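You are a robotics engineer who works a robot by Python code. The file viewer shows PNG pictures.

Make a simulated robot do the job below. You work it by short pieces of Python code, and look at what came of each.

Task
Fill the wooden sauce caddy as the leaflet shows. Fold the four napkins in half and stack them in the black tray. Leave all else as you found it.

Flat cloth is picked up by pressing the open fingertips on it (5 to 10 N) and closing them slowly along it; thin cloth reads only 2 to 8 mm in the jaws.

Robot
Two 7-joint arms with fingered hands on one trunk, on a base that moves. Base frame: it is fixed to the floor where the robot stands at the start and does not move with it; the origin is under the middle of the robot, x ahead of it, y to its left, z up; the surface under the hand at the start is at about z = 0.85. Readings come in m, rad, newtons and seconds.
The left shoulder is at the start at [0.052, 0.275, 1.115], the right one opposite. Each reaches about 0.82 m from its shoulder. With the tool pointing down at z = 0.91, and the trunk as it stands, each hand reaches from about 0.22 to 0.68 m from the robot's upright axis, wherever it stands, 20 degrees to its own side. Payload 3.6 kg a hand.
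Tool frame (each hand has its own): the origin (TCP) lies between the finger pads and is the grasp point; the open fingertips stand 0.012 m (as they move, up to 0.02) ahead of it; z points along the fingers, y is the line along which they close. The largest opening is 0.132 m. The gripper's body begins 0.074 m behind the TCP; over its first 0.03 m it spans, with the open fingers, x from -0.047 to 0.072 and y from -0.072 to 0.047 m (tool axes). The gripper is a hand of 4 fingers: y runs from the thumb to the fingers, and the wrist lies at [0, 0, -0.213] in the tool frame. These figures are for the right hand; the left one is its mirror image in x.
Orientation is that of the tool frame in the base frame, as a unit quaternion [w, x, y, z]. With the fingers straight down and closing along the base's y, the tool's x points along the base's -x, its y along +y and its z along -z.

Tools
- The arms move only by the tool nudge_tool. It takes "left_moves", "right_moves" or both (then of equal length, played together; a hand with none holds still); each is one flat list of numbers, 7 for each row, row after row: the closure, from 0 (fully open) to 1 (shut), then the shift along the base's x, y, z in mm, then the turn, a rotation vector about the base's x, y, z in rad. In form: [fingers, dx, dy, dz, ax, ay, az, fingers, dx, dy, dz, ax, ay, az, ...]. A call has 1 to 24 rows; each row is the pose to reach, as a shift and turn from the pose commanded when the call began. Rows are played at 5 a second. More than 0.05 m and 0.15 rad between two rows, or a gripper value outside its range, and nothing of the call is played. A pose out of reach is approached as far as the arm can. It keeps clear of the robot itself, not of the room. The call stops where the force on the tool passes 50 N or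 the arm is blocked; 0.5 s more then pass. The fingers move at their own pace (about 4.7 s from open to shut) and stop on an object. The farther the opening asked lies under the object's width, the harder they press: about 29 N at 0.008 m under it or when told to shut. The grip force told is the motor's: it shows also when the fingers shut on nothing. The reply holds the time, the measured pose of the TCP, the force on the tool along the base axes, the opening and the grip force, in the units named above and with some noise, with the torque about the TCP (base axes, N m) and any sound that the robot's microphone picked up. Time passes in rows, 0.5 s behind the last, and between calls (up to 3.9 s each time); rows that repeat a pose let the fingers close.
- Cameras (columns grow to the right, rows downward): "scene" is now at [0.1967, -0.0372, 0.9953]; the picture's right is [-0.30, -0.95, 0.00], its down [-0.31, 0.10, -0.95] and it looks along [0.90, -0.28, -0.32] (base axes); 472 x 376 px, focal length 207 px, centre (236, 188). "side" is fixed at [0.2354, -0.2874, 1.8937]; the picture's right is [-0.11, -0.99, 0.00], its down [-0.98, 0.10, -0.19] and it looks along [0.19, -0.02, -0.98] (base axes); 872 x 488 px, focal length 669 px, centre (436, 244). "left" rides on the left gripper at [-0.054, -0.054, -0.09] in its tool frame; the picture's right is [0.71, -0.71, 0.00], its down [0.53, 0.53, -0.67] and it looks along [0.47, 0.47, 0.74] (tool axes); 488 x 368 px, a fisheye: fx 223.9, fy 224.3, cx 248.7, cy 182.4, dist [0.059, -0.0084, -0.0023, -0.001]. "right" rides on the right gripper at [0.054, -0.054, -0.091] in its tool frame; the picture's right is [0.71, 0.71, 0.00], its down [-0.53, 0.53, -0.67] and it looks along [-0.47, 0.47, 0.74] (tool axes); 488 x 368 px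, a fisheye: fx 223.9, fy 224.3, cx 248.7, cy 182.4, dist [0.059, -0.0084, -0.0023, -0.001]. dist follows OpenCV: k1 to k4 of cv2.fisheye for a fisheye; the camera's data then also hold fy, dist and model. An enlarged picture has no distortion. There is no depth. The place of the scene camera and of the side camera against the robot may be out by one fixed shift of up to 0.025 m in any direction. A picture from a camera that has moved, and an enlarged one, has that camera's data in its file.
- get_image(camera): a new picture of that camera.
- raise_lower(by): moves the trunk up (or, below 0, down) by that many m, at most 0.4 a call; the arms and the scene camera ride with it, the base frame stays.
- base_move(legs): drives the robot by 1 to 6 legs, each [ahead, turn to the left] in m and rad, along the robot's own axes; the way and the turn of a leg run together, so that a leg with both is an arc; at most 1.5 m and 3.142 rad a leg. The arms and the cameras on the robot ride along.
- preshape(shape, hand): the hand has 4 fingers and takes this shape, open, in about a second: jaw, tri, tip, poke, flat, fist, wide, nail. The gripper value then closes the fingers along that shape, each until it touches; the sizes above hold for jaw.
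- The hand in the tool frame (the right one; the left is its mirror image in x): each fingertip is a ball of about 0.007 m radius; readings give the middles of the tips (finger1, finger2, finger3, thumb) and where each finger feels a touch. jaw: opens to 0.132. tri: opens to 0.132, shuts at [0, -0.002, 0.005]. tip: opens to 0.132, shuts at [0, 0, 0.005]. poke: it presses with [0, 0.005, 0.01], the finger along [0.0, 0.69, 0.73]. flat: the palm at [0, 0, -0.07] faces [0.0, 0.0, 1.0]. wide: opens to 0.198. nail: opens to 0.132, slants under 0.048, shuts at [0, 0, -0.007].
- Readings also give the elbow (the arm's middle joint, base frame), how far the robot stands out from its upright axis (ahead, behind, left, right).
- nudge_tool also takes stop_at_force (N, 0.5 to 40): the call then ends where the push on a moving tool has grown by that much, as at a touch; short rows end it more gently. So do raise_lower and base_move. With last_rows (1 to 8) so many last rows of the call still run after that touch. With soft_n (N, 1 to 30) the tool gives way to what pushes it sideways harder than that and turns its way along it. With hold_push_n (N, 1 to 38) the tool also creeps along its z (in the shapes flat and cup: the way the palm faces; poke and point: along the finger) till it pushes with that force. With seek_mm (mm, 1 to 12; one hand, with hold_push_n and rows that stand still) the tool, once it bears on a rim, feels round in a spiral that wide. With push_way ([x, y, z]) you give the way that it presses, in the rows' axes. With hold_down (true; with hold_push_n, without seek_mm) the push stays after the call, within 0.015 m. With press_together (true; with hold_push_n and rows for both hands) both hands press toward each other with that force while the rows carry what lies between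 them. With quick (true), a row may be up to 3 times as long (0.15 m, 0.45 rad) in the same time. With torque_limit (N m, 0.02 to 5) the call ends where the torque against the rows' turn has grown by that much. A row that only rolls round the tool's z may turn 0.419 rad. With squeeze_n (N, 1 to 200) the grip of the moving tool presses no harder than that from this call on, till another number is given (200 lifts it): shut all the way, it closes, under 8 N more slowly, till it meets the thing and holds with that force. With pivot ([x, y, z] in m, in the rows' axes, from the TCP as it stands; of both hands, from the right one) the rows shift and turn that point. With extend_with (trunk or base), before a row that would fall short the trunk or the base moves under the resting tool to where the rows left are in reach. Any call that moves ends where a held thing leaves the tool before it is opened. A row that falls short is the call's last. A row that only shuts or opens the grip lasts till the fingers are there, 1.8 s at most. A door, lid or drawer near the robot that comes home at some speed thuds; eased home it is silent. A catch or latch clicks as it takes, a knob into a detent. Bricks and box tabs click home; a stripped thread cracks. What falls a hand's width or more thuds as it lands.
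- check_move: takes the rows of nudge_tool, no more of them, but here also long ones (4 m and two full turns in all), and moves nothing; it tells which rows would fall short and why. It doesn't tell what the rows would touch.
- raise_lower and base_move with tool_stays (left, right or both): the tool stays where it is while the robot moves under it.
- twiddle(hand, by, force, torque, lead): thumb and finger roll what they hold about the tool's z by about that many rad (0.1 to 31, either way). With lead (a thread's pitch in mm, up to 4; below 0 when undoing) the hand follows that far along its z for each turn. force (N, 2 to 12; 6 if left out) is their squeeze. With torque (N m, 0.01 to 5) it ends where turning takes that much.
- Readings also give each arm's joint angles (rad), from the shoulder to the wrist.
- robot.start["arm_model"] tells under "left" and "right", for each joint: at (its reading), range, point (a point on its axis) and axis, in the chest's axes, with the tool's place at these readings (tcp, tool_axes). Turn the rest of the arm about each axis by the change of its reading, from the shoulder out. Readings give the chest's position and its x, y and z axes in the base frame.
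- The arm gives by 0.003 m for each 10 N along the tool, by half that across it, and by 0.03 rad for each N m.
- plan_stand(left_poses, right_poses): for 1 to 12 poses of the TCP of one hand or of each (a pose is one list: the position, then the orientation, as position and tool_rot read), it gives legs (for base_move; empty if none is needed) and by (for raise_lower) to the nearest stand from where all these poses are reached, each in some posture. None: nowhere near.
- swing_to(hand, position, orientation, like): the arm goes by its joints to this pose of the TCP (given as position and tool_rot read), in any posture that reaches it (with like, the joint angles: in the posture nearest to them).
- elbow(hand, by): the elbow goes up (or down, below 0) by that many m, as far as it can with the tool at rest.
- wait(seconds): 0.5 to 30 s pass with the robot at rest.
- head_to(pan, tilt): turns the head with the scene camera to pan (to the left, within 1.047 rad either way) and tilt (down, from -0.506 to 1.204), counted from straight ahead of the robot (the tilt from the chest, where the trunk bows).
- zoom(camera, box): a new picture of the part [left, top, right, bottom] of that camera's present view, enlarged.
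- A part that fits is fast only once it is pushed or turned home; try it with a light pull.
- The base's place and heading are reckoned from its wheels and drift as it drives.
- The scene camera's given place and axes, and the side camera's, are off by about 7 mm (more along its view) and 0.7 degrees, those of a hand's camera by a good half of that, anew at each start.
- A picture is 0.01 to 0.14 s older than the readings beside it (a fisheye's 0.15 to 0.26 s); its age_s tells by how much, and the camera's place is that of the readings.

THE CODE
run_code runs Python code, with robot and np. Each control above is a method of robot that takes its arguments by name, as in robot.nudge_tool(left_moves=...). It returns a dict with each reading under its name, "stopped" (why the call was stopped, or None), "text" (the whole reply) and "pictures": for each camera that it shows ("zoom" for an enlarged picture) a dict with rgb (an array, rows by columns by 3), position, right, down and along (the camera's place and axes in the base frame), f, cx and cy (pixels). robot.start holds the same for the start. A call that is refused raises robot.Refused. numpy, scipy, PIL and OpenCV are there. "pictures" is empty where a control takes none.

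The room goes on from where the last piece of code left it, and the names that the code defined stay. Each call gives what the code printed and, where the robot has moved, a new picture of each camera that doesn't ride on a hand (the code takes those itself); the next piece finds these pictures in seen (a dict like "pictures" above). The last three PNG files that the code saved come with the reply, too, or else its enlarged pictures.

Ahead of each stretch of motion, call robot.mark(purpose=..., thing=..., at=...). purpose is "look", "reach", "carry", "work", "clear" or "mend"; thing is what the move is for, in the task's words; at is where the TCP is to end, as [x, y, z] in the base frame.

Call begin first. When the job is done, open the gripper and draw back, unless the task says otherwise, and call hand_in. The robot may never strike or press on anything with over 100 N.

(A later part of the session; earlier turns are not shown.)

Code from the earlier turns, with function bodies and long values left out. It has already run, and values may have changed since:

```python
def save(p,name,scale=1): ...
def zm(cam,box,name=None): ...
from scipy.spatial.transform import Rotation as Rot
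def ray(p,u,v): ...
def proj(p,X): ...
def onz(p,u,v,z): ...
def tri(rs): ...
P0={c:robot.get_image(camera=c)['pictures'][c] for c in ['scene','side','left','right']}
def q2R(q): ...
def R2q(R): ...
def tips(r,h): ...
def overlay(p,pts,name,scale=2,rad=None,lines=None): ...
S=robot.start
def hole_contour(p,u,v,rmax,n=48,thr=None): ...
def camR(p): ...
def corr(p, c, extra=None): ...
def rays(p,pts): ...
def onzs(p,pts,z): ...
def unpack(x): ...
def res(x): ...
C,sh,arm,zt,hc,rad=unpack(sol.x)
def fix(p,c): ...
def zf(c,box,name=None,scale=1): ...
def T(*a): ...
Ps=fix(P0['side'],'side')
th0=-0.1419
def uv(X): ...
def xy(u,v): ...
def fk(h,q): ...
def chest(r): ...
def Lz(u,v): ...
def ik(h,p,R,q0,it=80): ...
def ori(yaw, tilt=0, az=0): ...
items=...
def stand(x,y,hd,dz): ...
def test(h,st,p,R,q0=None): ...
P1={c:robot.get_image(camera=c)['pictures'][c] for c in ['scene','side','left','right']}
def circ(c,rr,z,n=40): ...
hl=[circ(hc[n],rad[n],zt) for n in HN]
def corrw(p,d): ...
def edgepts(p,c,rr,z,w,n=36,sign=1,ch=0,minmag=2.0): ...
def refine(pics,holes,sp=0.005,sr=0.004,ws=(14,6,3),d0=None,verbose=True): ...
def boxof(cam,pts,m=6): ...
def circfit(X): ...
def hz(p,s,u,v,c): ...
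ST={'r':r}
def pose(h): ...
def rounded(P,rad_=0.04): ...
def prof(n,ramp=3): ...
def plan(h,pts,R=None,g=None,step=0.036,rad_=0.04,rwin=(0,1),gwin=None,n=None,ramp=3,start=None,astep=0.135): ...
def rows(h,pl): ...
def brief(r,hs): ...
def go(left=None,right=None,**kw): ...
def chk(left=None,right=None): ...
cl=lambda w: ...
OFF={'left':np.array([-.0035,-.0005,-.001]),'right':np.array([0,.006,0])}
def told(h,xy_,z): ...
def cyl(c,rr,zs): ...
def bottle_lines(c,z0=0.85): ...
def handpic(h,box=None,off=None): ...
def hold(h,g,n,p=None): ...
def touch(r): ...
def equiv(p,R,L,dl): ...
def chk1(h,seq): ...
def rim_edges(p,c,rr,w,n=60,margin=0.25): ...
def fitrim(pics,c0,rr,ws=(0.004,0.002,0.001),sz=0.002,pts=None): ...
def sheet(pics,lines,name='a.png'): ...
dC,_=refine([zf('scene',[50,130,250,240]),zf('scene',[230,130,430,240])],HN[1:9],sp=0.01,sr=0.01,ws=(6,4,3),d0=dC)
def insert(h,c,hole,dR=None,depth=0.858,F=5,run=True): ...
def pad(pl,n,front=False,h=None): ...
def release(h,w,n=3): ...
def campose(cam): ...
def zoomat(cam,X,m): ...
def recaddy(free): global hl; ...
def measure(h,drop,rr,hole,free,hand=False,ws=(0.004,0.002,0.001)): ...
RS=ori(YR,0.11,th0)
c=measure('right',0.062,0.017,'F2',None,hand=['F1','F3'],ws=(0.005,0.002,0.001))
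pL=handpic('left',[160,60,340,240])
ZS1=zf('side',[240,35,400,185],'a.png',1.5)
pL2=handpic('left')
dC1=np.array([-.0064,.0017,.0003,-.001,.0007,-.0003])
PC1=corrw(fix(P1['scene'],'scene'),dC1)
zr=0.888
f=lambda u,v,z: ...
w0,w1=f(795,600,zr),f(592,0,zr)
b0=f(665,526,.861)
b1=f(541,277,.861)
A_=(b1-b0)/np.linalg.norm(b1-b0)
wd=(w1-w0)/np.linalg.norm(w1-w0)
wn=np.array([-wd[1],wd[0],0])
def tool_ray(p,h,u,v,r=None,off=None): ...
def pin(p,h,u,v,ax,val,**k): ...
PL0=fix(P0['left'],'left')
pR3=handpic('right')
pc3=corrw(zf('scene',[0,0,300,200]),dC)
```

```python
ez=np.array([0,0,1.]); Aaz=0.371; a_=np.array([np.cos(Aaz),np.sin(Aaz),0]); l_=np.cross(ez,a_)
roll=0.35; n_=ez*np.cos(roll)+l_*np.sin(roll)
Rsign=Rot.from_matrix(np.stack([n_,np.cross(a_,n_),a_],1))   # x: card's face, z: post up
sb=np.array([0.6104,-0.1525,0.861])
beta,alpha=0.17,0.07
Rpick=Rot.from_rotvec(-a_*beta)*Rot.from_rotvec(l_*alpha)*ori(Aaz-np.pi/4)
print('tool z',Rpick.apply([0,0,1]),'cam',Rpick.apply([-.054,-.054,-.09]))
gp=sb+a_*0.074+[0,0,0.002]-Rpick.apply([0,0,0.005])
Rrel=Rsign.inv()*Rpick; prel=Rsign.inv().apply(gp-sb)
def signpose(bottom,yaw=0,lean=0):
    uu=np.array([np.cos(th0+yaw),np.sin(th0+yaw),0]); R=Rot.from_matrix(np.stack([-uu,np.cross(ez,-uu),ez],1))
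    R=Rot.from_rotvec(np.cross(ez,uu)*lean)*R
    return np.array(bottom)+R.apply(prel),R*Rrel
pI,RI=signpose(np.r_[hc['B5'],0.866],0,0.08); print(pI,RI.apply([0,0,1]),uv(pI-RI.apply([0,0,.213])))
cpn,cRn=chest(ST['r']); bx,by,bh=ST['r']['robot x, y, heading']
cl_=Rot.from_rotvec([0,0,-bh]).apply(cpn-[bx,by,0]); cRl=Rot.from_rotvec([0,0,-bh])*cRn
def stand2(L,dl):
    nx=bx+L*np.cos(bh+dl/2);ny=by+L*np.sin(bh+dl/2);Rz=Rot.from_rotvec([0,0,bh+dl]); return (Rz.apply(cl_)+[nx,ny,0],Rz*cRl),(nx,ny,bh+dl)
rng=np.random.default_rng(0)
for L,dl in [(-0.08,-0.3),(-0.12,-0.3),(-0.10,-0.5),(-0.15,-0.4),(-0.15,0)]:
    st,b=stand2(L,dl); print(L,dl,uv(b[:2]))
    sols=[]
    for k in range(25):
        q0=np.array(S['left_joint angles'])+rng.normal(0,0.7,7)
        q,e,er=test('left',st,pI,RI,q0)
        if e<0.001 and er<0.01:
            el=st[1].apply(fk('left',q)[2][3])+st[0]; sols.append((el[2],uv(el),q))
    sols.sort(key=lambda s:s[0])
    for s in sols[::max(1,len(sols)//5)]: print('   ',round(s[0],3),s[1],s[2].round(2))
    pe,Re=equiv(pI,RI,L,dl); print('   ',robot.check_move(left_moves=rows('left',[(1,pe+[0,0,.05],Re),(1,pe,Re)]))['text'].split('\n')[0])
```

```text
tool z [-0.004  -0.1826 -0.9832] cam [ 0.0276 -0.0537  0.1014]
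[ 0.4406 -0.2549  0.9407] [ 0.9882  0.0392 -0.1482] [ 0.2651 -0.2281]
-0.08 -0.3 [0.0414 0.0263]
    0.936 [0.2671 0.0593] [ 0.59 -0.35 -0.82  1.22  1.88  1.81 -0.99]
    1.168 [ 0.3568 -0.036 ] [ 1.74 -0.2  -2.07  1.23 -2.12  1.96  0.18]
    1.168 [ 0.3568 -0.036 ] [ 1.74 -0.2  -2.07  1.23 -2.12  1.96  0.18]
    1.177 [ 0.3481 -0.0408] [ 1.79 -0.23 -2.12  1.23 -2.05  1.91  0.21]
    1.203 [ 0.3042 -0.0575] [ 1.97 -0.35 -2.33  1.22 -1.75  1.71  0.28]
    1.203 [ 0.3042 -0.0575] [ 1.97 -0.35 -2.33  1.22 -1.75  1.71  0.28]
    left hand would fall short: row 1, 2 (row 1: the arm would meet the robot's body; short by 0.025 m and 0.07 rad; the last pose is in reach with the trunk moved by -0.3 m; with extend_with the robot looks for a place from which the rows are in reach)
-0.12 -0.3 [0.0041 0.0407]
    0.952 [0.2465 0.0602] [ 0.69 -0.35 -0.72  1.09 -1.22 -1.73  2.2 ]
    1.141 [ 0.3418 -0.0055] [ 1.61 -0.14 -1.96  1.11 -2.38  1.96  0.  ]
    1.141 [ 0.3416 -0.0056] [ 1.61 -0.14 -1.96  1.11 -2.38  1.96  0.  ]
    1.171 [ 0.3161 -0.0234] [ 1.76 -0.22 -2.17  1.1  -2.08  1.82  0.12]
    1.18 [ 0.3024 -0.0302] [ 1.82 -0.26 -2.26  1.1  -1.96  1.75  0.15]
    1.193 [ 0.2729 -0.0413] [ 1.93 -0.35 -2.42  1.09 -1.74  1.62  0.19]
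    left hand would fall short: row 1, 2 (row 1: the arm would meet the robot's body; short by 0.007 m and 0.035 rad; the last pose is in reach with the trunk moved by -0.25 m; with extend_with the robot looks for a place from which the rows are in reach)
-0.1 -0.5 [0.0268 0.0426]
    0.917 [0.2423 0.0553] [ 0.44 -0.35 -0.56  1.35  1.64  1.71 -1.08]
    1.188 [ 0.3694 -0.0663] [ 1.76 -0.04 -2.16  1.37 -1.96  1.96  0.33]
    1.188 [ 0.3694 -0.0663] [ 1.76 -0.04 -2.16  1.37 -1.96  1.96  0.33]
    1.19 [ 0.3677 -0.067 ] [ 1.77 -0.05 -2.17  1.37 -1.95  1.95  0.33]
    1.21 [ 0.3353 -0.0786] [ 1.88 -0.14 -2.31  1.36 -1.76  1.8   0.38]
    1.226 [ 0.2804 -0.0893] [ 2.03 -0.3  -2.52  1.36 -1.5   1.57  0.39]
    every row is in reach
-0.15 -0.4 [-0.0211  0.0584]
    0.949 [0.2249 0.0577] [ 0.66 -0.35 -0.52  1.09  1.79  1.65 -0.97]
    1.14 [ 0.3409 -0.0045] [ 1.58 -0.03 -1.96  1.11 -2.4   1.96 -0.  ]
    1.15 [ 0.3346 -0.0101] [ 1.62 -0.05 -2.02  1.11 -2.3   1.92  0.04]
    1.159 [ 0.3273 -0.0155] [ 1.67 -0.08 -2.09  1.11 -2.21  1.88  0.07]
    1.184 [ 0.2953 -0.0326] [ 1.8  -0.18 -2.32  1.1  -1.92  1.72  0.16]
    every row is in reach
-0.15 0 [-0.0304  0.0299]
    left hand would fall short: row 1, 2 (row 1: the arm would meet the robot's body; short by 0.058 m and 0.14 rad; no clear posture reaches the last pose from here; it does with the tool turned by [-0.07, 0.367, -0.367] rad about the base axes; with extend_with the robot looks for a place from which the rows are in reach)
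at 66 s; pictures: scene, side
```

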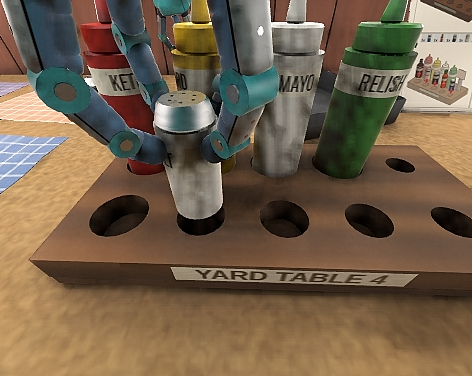

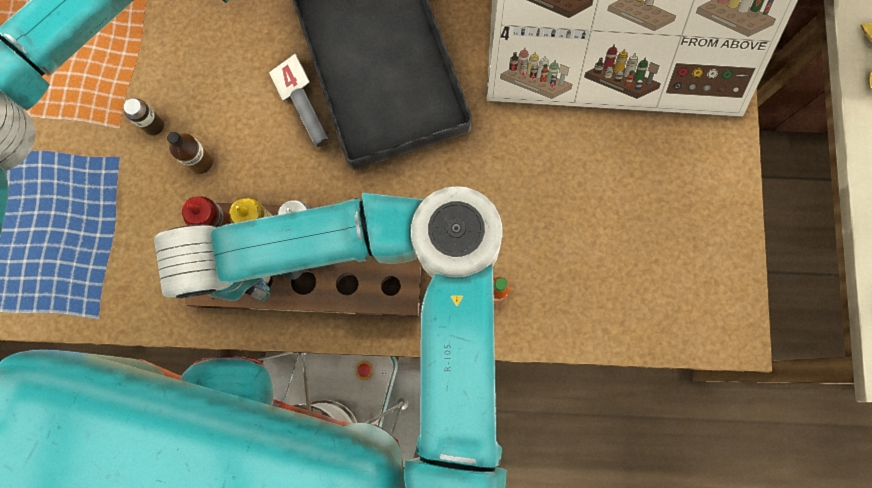

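```python
_plan=plan
def plan(h,pts,R=None,g=None,g0=None,gwin=None,**k):
    assert gwin is None or g0 is not None
    pl=_plan(h,pts,R,g,**k)
    if gwin is not None:
        pl=[(g0 if (i+1)/len(pl)<gwin else g,p,R_) for i,(_,p,R_) in enumerate(pl)]
    return pl
def gs(pl): return [round(float(x[0]),2) for x in pl]
OFFblue=np.array([-.007,.001,-.001])+np.r_[np.array(items['blue'])-np.array([0.8977,-0.0298]),0]
OFF['left']=np.array([-.004,.000,-.001])
zd=Rpick.apply([0,0,1]); gt=gp-OFF['left']; p0,_=pose('left')
pl=plan('left',[p0+[-0.04,0,0.04],gt-zd*0.12,gt-zd*0.055],Rpick,cl(0.05),rad_=[0.03,0.05],n=15,rwin=(0.1,0.9))
pR0,_=pose('right')
pr=plan('right',[np.r_[xy(0.38,-0.01),1.0],np.r_[xy(0.375,-0.26),1.06],[0.325,-0.483,1.06]],RS,1.0,rad_=[0.03,0.08],n=15)
print(gs(pl),gs(pr))
if chk(pl,pr):
    robot.mark(purpose='mend',thing='fallen table number sign',at=list(pl[-1][1]))
    r=go(pl,pr)
    postl=[[sb+a_*t+l_*s for t in np.linspace(0,0.099,8)] for s in(-.011,0,.011)]+[[w0+[0,0,.004]+wd*t for t in np.linspace(0,.2,12)]]
    pL=handpic('left',[130,20,370,260]);overlay(pL,[gp],'b.png',2,lines=postl)
```

```text
[0.62, 0.62, 0.62, 0.62, 0.62, 0.62, 0.62, 0.62, 0.62, 0.62, 0.62, 0.62, 0.62, 0.62, 0.62] [1.0, 1.0, 1.0, 1.0, 1.0, 1.0, 1.0, 1.0, 1.0, 1.0, 1.0, 1.0, 1.0, 1.0, 1.0]
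every row is in reach
left t 69.6 pos [0.6839, -0.1152, 0.9233] zdir [-0.007 -0.186 -0.983] yaw -0.427 F [-0.1, -0.3, 0.4] w 0.049 grip 0.1 q [1.325, 0.562, -1.134, 1.21, -1.686, 1.405, -0.763]
right t 69.6 pos [0.3247, -0.4841, 1.06] zdir [ 0.1   -0.015 -0.995] yaw 0.642 F [0.1, 0.1, -1.1] w 0.0314 grip 7.8 q [1.162, 1.655, -0.88, 2.218, -1.346, 1.531, 1.449]
right_touch: [[0.0166, 0.0006, 0.0047], [0.0, 0.0185, 0.0052], [-0.0177, -0.0003, 0.0056], [0.0006, -0.0169, 0.0052]]
left joints allow a turn about the tool's z of: [2.094, -3.84]
right joints allow a turn about the tool's z of: [1.571, -4.363]
at 70 s; pictures: scene, side, b.png
```

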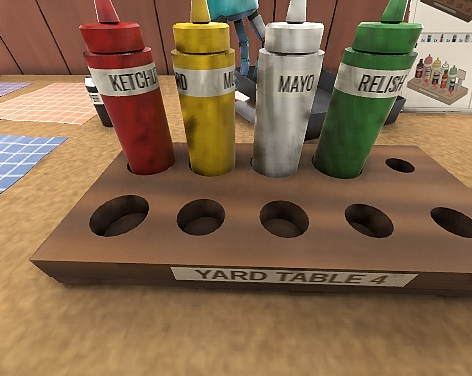

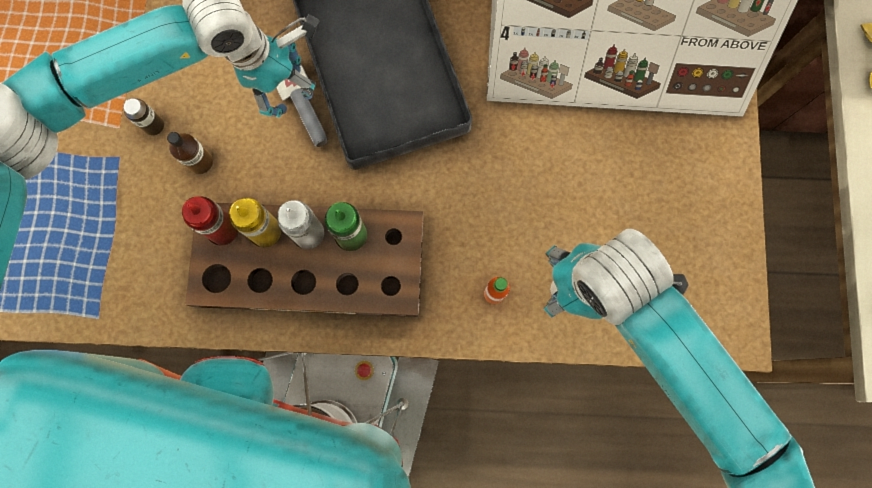

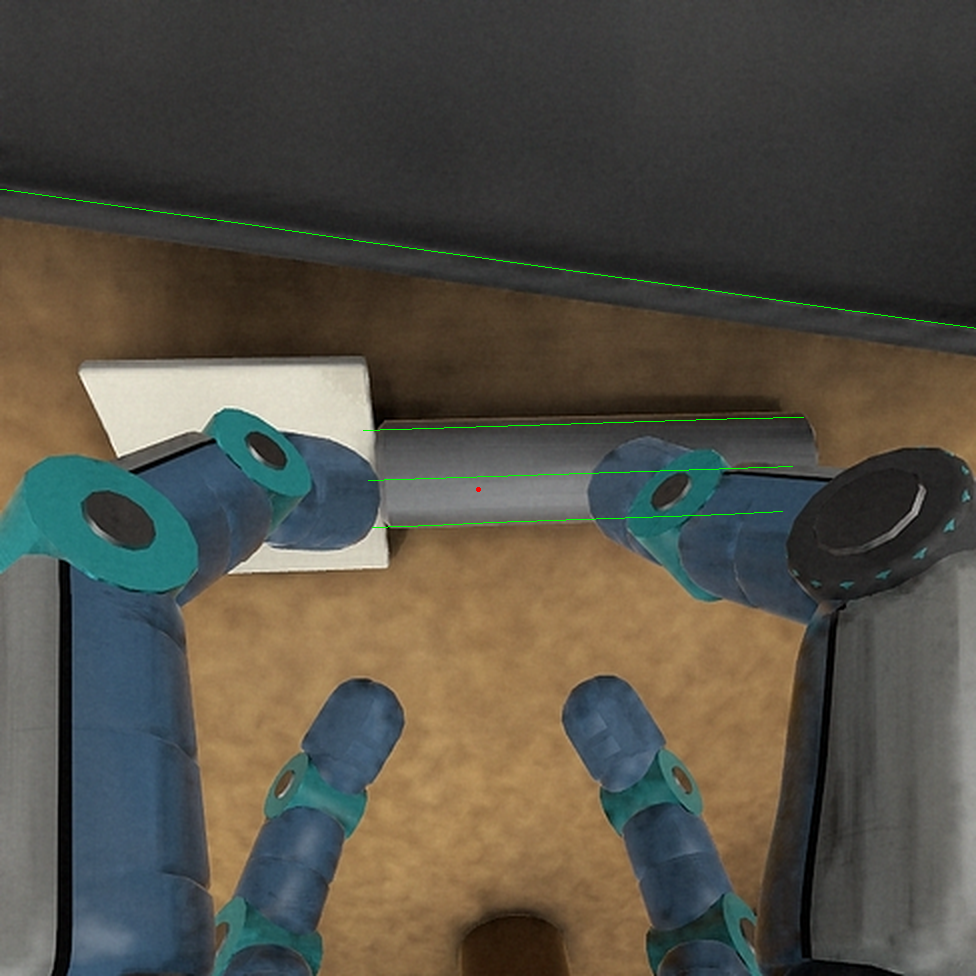

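```python
gp=sb+a_*0.066+[0,0,0.002]-Rpick.apply([0,0,0.005]); gt=gp-OFF['left']
pl=plan('left',[gt-zd*0.03,gt],Rpick,cl(0.046),step=0.012,rad_=0.01,ramp=1)
print(gs(pl))
robot.mark(purpose='mend',thing='fallen table number sign',at=list(gt))
r=go(pl,stop_at_force=4)
print(gt)
if not r['stopped']:
    r=go(hold('left',1.0,4),squeeze_n=10);touch(r)
pL=handpic('left',[130,20,370,260]);overlay(pL,[gp],'b.png',2,lines=postl)
zf('side',[240,35,400,185],'a.png',1)
```

```text
[0.65, 0.65, 0.65, 0.65, 0.65, 0.65]
left t 72.3 pos [0.6752, -0.1268, 0.8694] zdir [-0.007 -0.186 -0.983] yaw -0.427 F [-0.1, -0.2, 0.3] w 0.0451 grip 0.2 q [1.264, 0.492, -1.18, 1.15, -1.738, 1.316, -0.768]
right_touch: [[0.0172, 0.0003, 0.0042], [-0.0004, 0.0187, 0.0048], [-0.0179, -0.0003, 0.0054], [-0.0008, -0.0168, 0.0053]]
left joints allow a turn about the tool's z of: [2.094, -3.84]
[ 0.6759 -0.1277  0.8689]
left t 74.6 pos [0.6751, -0.1267, 0.8699] zdir [-0.007 -0.186 -0.983] yaw -0.427 F [-0.1, 0.0, 1.4] w 0.0318 grip 10.1 q [1.265, 0.492, -1.18, 1.152, -1.738, 1.316, -0.768]
left_touch: [[-0.0195, 0.0033, 0.0075], [-0.0025, 0.0186, 0.0071], [0.02, -0.0043, 0.01], [0.0029, -0.0171, 0.0055]]
right_touch: [[0.0167, 0.0, 0.0058], [-0.0001, 0.0184, 0.0047], [-0.0186, -0.0008, 0.0044], [0.0002, -0.0171, 0.004]]
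left joints allow a turn about the tool's z of: [2.094, -3.84]
['left_fingertips: [[-0.0212, -0.0003, 0.0043], [-0.0002, 0.0222, 0.0038], [0.0222, -0.0004, 0.0051], [-0.0002, -0.0197, 0.0056]]', 'left_touch: [[-0.0195, 0.0033, 0.0075], [-0.0025, 0.0186, 0.0071], [0.02, -0.0043, 0.01], [0.0029, -0.0171, 0.0055]]', 'right_fingertips: [[0.022, 0.0001, 0.0049], [0.0004, 0.0238, 0.0055], [-0.0234, 0.0001, 0.0051], [0.0002, -0.0216, 0.0046]]', 'right_touch: [[0.0167, 0.0, 0.0058], [-0.0001, 0.0184, 0.0047], [-0.0186, -0.0008, 0.0044], [0.0002, -0.0171, 0.004]]']
at 75 s; pictures: scene, side, b.png, a.png
```

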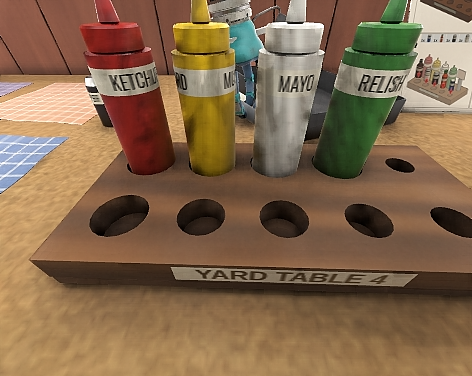

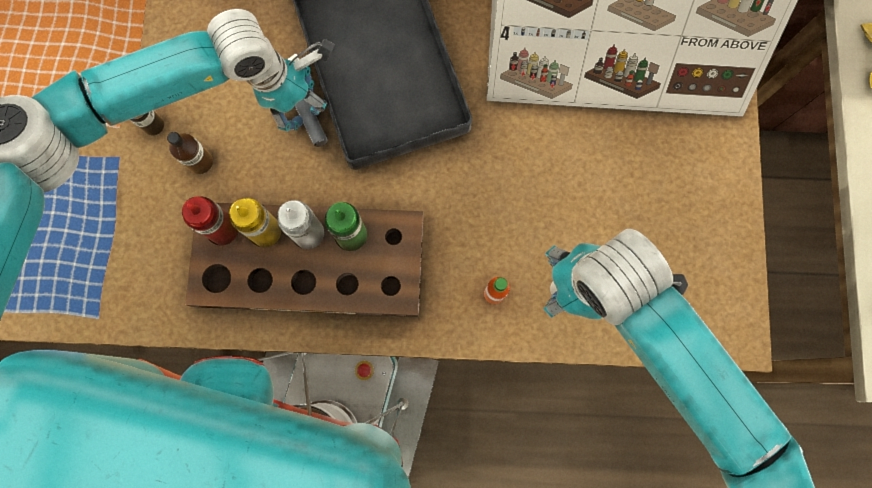

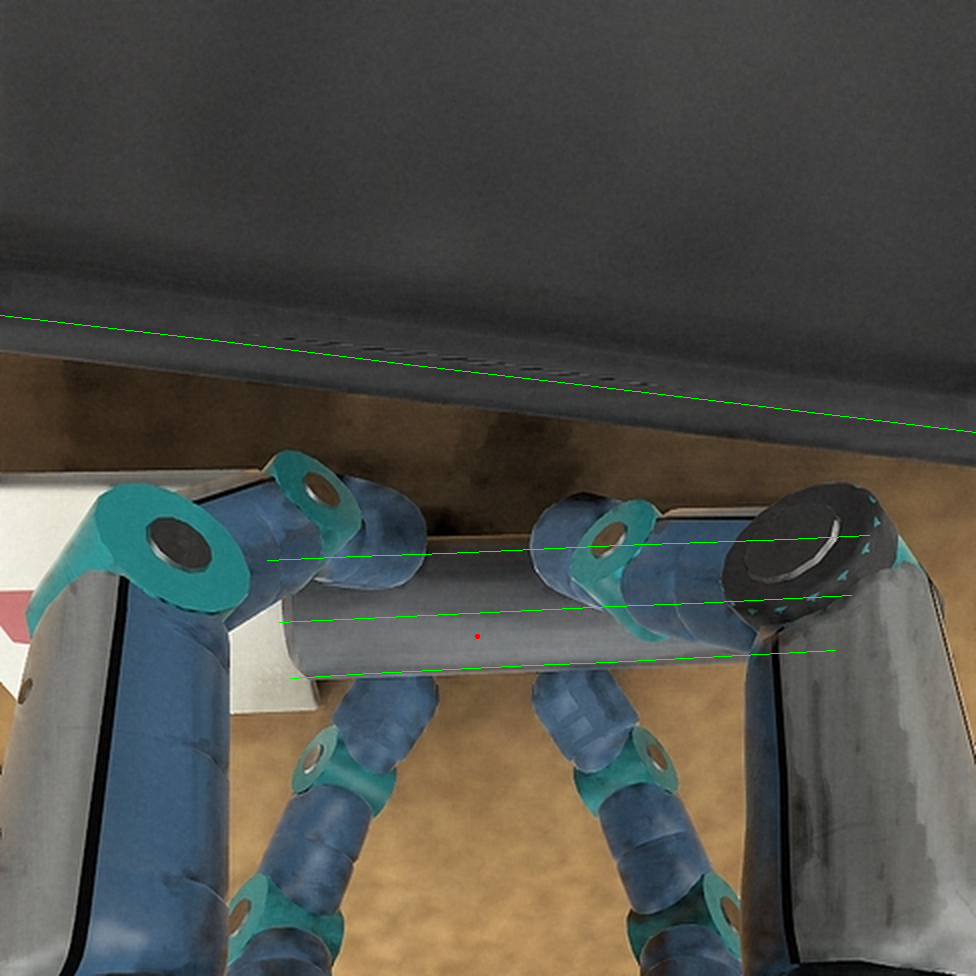

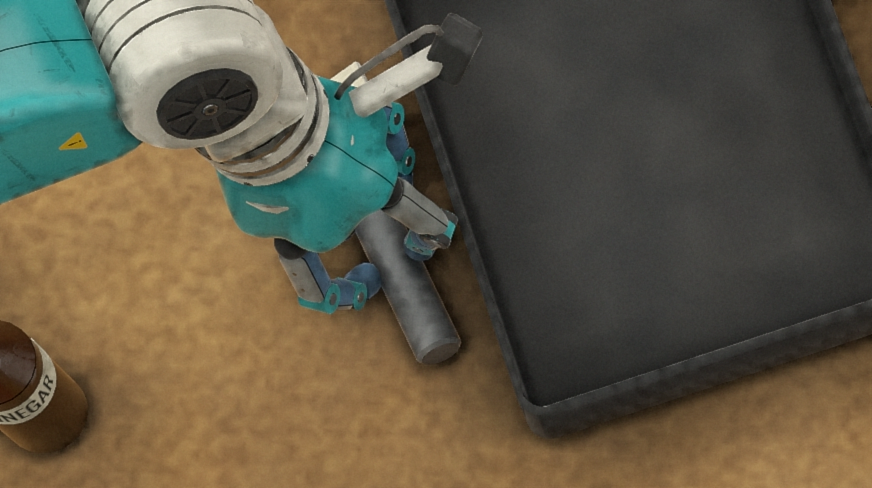

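```python
pL=handpic('left',[200,110,300,210]);save(pL,'b.png',2)
print({k:v for k,v in pL.items() if k!='rgb'})
pc=corrw(zf('scene',[225,70,285,130]),dC);overlay(pc,list(tips(ST['r'],'left')+OFF['left']),'a.png',2,rad=0.007)
print(tips(ST['r'],'left')+OFF['left'])
```

```text
{'position': array([ 0.6974, -0.1755,  0.967 ]), 'right': array([-0.9337, -0.3498,  0.0769]), 'down': array([-0.2589,  0.8074,  0.5302]), 'along': array([-0.2475,  0.4752, -0.8444]), 'f': 1046.1, 'cx': 237.5, 'cy': 354.6, 'age_s': 0.197}
[[ 0.6903 -0.1363  0.8662]
 [ 0.6803 -0.1076  0.8614]
 [ 0.6506 -0.1191  0.8624]
 [ 0.6632 -0.1455  0.8668]]
at 75 s; pictures: b.png, a.png
```

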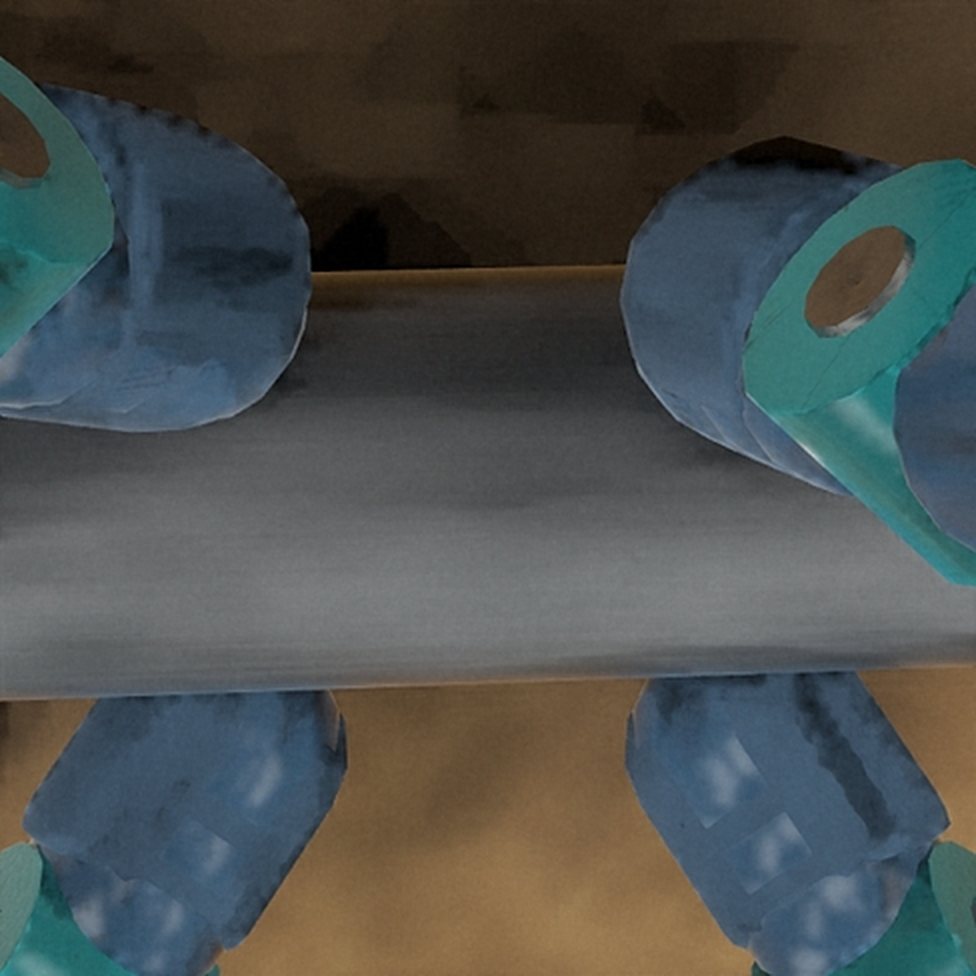

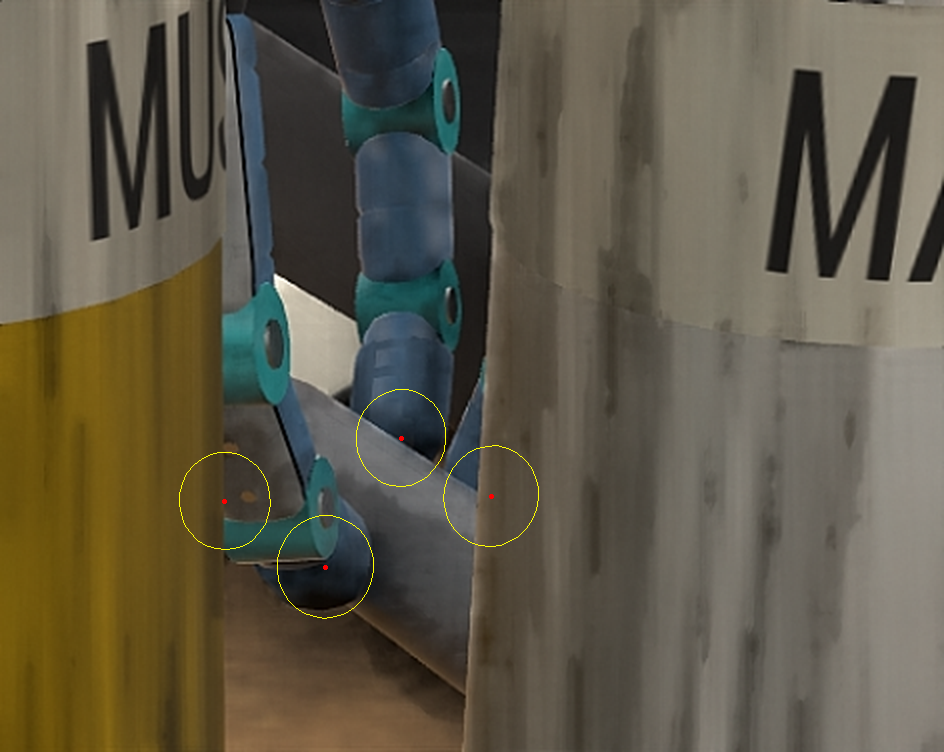

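```python
p0,R0=pose('left')
pl=plan('left',[p0-zd*0.055],R0,1.0,step=0.016,ramp=2)
robot.mark(purpose='mend',thing='fallen table number sign',at=list(pl[-1][1]))
r=go(pl);touch(r)
pL=handpic('left',[130,20,370,260]);save(pL,'b.png',2)
ZS2=zf('side',[220,15,380,165],'a.png',1.5)
```

```text
left t 76.3 pos [0.6759, -0.1173, 0.924] zdir [-0.007 -0.186 -0.983] yaw -0.427 F [-0.1, -0.1, -0.3] w 0.0318 grip 9.7 q [1.326, 0.569, -1.141, 1.246, -1.686, 1.401, -0.73]
left_touch: [[-0.0203, 0.003, 0.007], [-0.0033, 0.0189, 0.0071], [0.02, -0.0032, 0.0104], [0.0037, -0.0162, 0.0058]]
right_touch: [[0.0177, -0.0008, 0.0048], [0.0005, 0.0192, 0.0047], [-0.0186, 0.0005, 0.0049], [0.0, -0.0172, 0.0054]]
left joints allow a turn about the tool's z of: [2.269, -4.189]
['left_fingertips: [[-0.0212, -0.0003, 0.0043], [-0.0002, 0.0222, 0.0038], [0.0222, -0.0004, 0.0051], [-0.0002, -0.0197, 0.0056]]', 'left_touch: [[-0.0203, 0.003, 0.007], [-0.0033, 0.0189, 0.0071], [0.02, -0.0032, 0.0104], [0.0037, -0.0162, 0.0058]]', 'right_fingertips: [[0.022, 0.0001, 0.0049], [0.0004, 0.0238, 0.0055], [-0.0234, 0.0001, 0.0051], [0.0002, -0.0216, 0.0046]]', 'right_touch: [[0.0177, -0.0008, 0.0048], [0.0005, 0.0192, 0.0047], [-0.0186, 0.0005, 0.0049], [0.0, -0.0172, 0.0054]]']
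at 76 s; pictures: scene, side, b.png, a.png
```

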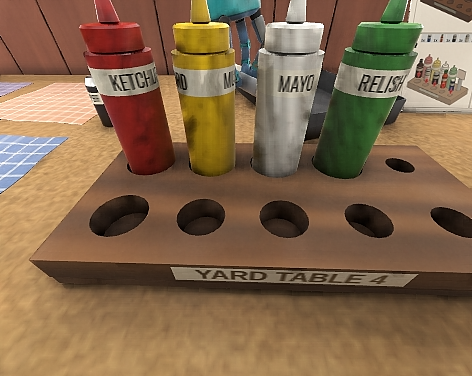

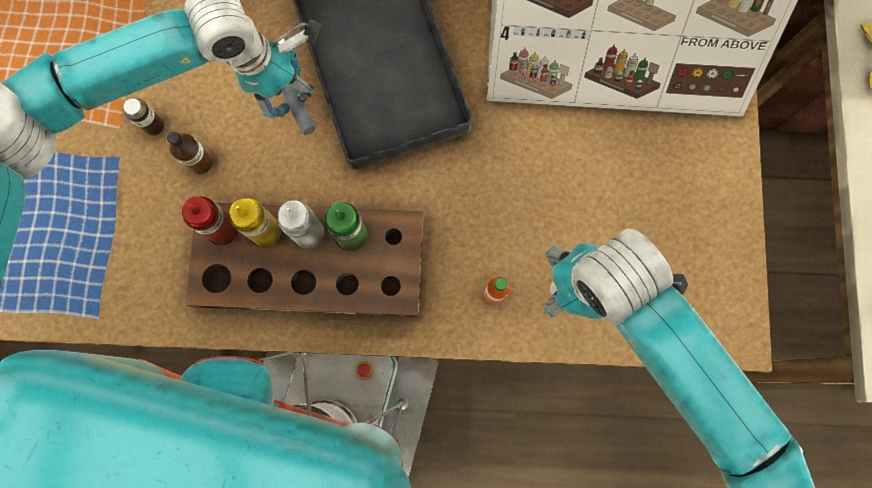

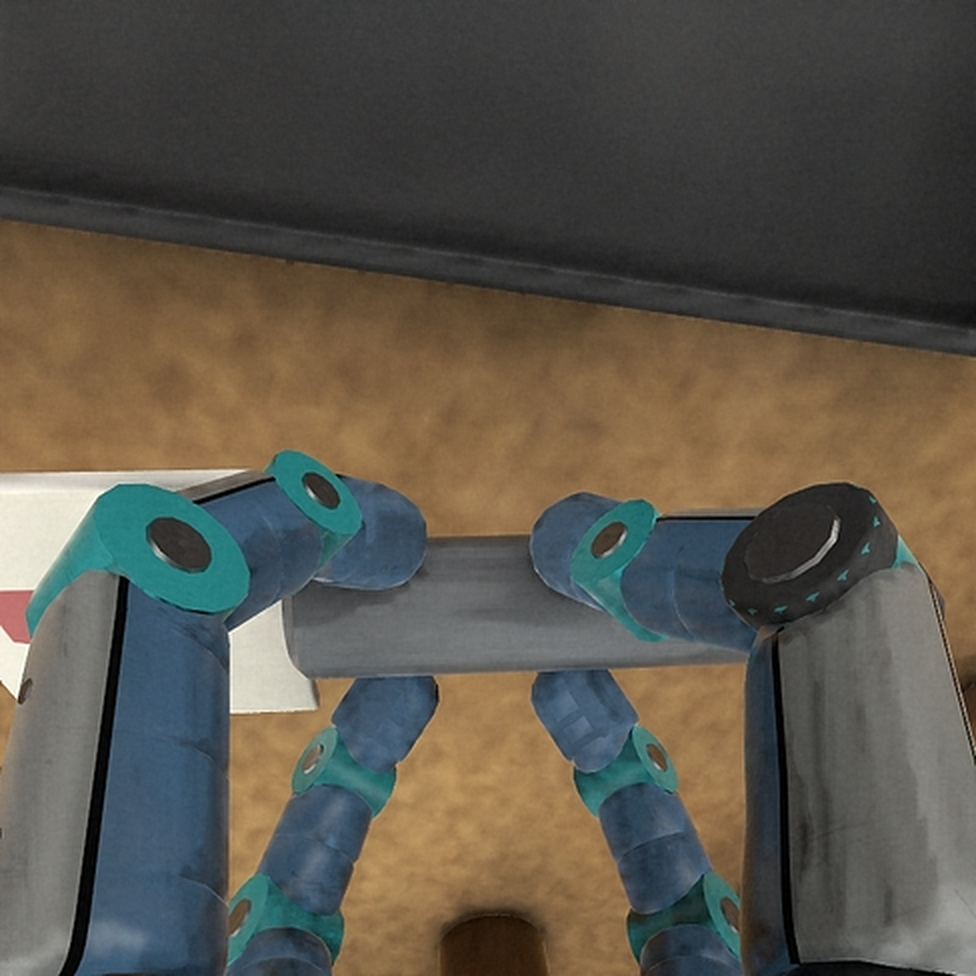

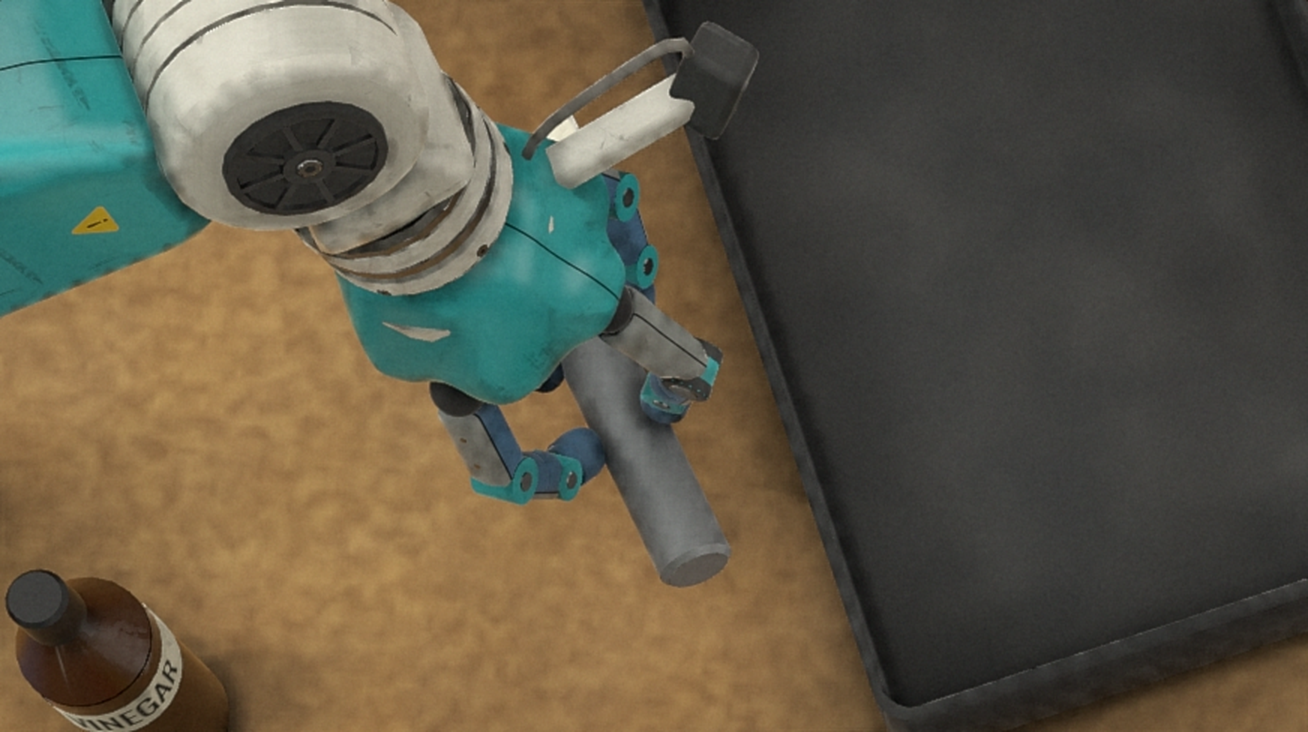

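```python
pg=np.array([0.6751,-0.1267,0.8699])+OFF['left']+[0,0,0.001]; Rg=pose('left')[1]
Rrel=Rsign.inv()*Rg; prel=Rsign.inv().apply(pg-sb); print(prel)
L,dl=-0.12,-0.5
pH,RH=signpose(np.r_[hc['B5'],1.065],-0.05,0.06)
pe,Re=equiv(pH+[0.02,-0.01,0],RH,L,dl); print(pe,Re.apply([0,0,1]))
p0,R0=pose('left')
pl=plan('left',[p0+[0,0.01,0.13],pe],Re,1.0,rad_=0.08,rwin=(0.12,1),astep=0.12)
OBS=[(hc[n],0.0228,1.005) for n in ['B1','B2','B3','B4']]+[(hc[n],0.007,1.031) for n in ['B1','B2','B3','B4']]+[(np.array(items['hot']),.016,.97),(np.array(items['vin']),.02,.963),(np.array(items['pep']),.017,.93)]
def dobs(X):
    return min(np.hypot(max(0,np.linalg.norm(X[:2]-c)-r_),max(0,X[2]-z)) for c,r_,z in OBS)
def clearance(h,pl,st=None,q=None,show=True):
    st=st or chest(ST['r']); q=np.array(ST['r'][h+'_joint angles']) if q is None else q; sx=1 if h=='right' else -1; out=[]
    for g,p,R in pl:
        q,e,er=test(h,st,p,R,q); pts=st[1].apply(fk(h,q)[2])+st[0]
        hand=min([dobs(p+R.apply([0,0,-t]))-0.05 for t in(0.08,0.11,0.14,0.17)]+[dobs(p+R.apply([0,0,-.213]))-0.06])
        fing=min(dobs(p+R.apply(np.array(d)*rr+[0,0,z]))-0.011 for d in([1,0,0],[0,1,0],[-1,0,0],[0,-1,0]) for rr,z in((0.024,0.005),(0.05,-0.035),(0.045,-0.07)))
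        cam=dobs(p+R.apply([.06*sx,-.06,-.1]))-0.025
        fore=min(dobs(pts[3]*t+pts[5]*(1-t))-0.055 for t in np.linspace(0,1,8))
        out.append([hand,fing,cam,fore])
        if show: print(p.round(3),np.round(out[-1],3),round(e,4),q.round(2),pts[3].round(2))
    return q,np.min(out,0)
q1,m=clearance('left',pl); print(m); chk(pl)
st2,b2=stand2(L,dl)
pI,RI=signpose(np.r_[hc['B5'],0.90],-0.05,0.06); pJ,_=signpose(np.r_[hc['B5'],0.868],-0.05,0.06)
pl2=plan('left',[pI+[0,-0.012,0.06],pI,pJ],RI,1.0,start=(pH+[0.02,-0.01,0],RH))
clearance('left',pl2,st2,q1)
print(robot.check_move(left_moves=rows('left',[pl[len(pl)//2],pl[-1]]+[(1,)+equiv(p,R,L,dl) for _,p,R in pl2]))['text'].split('\n')[0])
```

```text
[0.0091 0.0011 0.0659]
[ 0.6512 -0.0829  1.1313] [ 0.8758  0.4642 -0.1327]
[ 0.676 -0.117  0.928] [0.102 0.107 0.207 0.12 ] 0.0 [ 1.33  0.57 -1.14  1.24 -1.68  1.41 -0.73] [0.56 0.19 1.14]
[ 0.676 -0.116  0.936] [0.104 0.107 0.208 0.126] 0.0 [ 1.34  0.58 -1.13  1.25 -1.67  1.42 -0.73] [0.56 0.19 1.14]
[ 0.676 -0.115  0.948] [0.107 0.107 0.211 0.135] 0.0001 [ 1.35  0.59 -1.12  1.26 -1.66  1.44 -0.72] [0.56 0.19 1.15]
[ 0.676 -0.114  0.961] [0.113 0.109 0.207 0.138] 0.0 [ 1.4   0.6  -1.16  1.32 -1.72  1.46 -0.64] [0.57 0.19 1.16]
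[ 0.676 -0.113  0.975] [0.12  0.112 0.203 0.139] 0.0 [ 1.44  0.6  -1.2   1.38 -1.79  1.5  -0.56] [0.57 0.18 1.18]
[ 0.676 -0.112  0.989] [0.127 0.116 0.199 0.14 ] 0.0 [ 1.49  0.59 -1.24  1.43 -1.85  1.54 -0.48] [0.57 0.18 1.19]
[ 0.675 -0.111  1.003] [0.127 0.12  0.195 0.142] 0.0 [ 1.54  0.58 -1.27  1.47 -1.91  1.6  -0.42] [0.56 0.17 1.2 ]
[ 0.674 -0.109  1.016] [0.126 0.119 0.191 0.143] 0.0 [ 1.58  0.56 -1.31  1.5  -1.96  1.66 -0.36] [0.56 0.16 1.21]
[ 0.673 -0.107  1.03 ] [0.123 0.119 0.187 0.144] 0.0 [ 1.63  0.54 -1.35  1.53 -2.01  1.72 -0.31] [0.56 0.15 1.22]
[ 0.671 -0.105  1.044] [0.119 0.119 0.184 0.138] 0.0 [ 1.67  0.52 -1.4   1.55 -2.06  1.78 -0.26] [0.56 0.14 1.23]
[ 0.669 -0.102  1.057] [0.114 0.118 0.179 0.131] 0.0 [ 1.71  0.49 -1.44  1.56 -2.1   1.85 -0.23] [0.55 0.13 1.24]
[ 0.667 -0.099  1.07 ] [0.11  0.118 0.175 0.124] 0.0 [ 1.74  0.46 -1.48  1.58 -2.14  1.91 -0.2 ] [0.55 0.12 1.25]
[ 0.664 -0.096  1.084] [0.104 0.117 0.171 0.114] 0.0002 [ 1.79  0.44 -1.55  1.59 -2.15  1.96 -0.16] [0.54 0.11 1.26]
[ 0.661 -0.093  1.097] [0.099 0.116 0.167 0.104] 0.0002 [ 1.89  0.4  -1.68  1.59 -2.1   1.96 -0.09] [0.53 0.09 1.28]
[ 0.658 -0.09   1.11 ] [0.088 0.115 0.164 0.093] 0.0001 [ 1.98  0.36 -1.8   1.6  -2.05  1.96 -0.03] [0.51 0.08 1.31]
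[ 0.655 -0.086  1.121] [0.079 0.115 0.162 0.083] 0.0002 [ 2.06  0.32 -1.9   1.6  -2.    1.96  0.02] [0.5  0.06 1.32]
[ 0.652 -0.084  1.128] [0.072 0.115 0.16  0.077] 0.0001 [ 2.1   0.28 -1.97  1.6  -1.97  1.96  0.04] [0.49 0.06 1.33]
[ 0.651 -0.083  1.131] [0.069 0.115 0.16  0.074] 0.0001 [ 2.12  0.27 -2.    1.61 -1.96  1.96  0.06] [0.48 0.05 1.33]
[0.0689 0.1067 0.1596 0.0739]
every row is in reach
[ 0.455 -0.264  1.123] [0.092 0.065 0.144 0.182] 0.0002 [ 2.11  0.25 -2.01  1.6  -1.96  1.96  0.07] [ 0.37 -0.07  1.33]
[ 0.451 -0.264  1.105] [0.082 0.054 0.127 0.171] 0.0002 [ 2.08  0.22 -2.02  1.59 -1.96  1.96  0.11] [ 0.37 -0.07  1.31]
[ 0.447 -0.265  1.079] [0.07  0.043 0.101 0.155] 0.0002 [ 2.04  0.17 -2.04  1.56 -1.96  1.96  0.15] [ 0.36 -0.08  1.3 ]
[ 0.441 -0.265  1.049] [0.058 0.031 0.072 0.139] 0.0001 [ 1.98  0.12 -2.06  1.52 -1.97  1.96  0.19] [ 0.36 -0.09  1.27]
[ 0.437 -0.263  1.018] [0.048 0.024 0.045 0.127] 0.0 [ 1.92  0.07 -2.09  1.49 -1.99  1.96  0.23] [ 0.35 -0.1   1.25]
[ 0.436 -0.258  0.987] [0.043 0.019 0.026 0.121] 0.0 [ 1.86  0.04 -2.12  1.46 -2.    1.95  0.27] [ 0.35 -0.1   1.23]
[ 0.436 -0.255  0.961] [0.041 0.015 0.02  0.113] 0.0 [ 1.8   0.   -2.15  1.42 -2.02  1.94  0.29] [ 0.35 -0.1   1.2 ]
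[ 0.436 -0.254  0.943] [0.04  0.014 0.021 0.107] 0.0 [ 1.76 -0.02 -2.17  1.38 -2.03  1.93  0.3 ] [ 0.35 -0.1   1.19]
[ 0.436 -0.254  0.934] [0.04  0.014 0.021 0.104] 0.0002 [ 1.74 -0.03 -2.18  1.36 -2.04  1.93  0.3 ] [ 0.35 -0.1   1.18]
every row is in reach
at 76 s; pictures: scene, side
```

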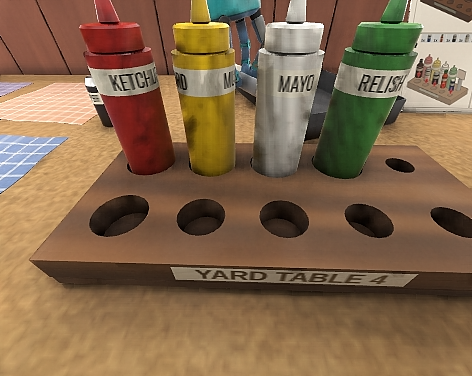

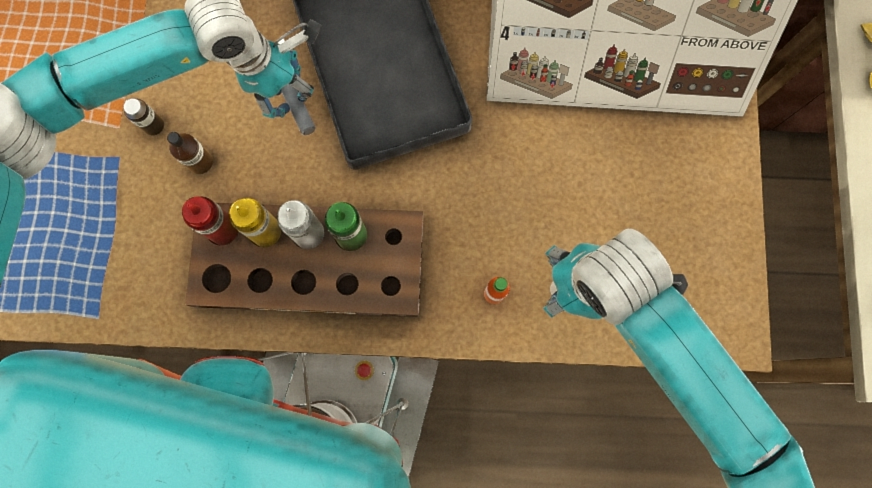

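```python
robot.mark(purpose='mend',thing='table number sign',at=list(pH))
r=go(pl);print(r['left_elbow'])
if not r['stopped'] and r['left_gripper_width']>0.025:
    r=robot.base_move(legs=[[L,dl]]);ST['r']=r;brief(r,['left','right']);print(r['robot x, y, heading'],r['left_elbow'])
    pL=handpic('left');overlay(pL,[],'b.png',2,lines=hl)
    overlay(campose('scene'),[],'a.png',2,lines=hl)
```

```text
left t 80.4 pos [0.6509, -0.0828, 1.1308] zdir [ 0.874  0.469 -0.127] yaw 0.363 F [-0.2, -0.5, -0.4] w 0.0309 grip 10.0 q [2.183, 0.232, -2.07, 1.604, -1.883, 1.894, 0.087]
left_touch: [[-0.02, 0.003, 0.0081], [-0.0033, 0.0185, 0.0072], [0.0204, -0.0042, 0.0105], [0.0028, -0.0169, 0.0057]]
right_touch: [[0.0177, 0.0003, 0.0053], [0.0, 0.019, 0.0053], [-0.018, 0.0003, 0.0043], [-0.0009, -0.0172, 0.0055]]
left joints allow a turn about the tool's z of: [0.349, -2.967]
[0.4659, 0.0421, 1.343]
left t 83.7 pos [0.4713, -0.2502, 1.1307] zdir [ 0.992 -0.001 -0.129] yaw -0.132 F [-0.4, -0.8, -0.3] w 0.031 grip 9.4 q [2.11, 0.267, -1.988, 1.604, -1.97, 1.976, 0.054]
right t 83.7 pos [-0.0054, -0.449, 1.0604] zdir [ 0.087 -0.064 -0.994] yaw 0.147 F [0.0, -0.2, -1.1] w 0.0314 grip 8.4 q [1.157, 1.658, -0.878, 2.224, -1.349, 1.52, 1.45]
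left_touch: [[-0.0202, 0.0027, 0.0069], [-0.0035, 0.0194, 0.0088], [0.0199, -0.0042, 0.0107], [0.0024, -0.0178, 0.0062]]
right_touch: [[0.0167, -0.0001, 0.0055], [0.0002, 0.0181, 0.0049], [-0.0184, 0.0, 0.0053], [-0.0002, -0.0173, 0.005]]
[0.0318, 0.0564, -0.855] [0.3859, -0.0511, 1.3301]
at 84 s; pictures: scene, side, b.png, a.png
```

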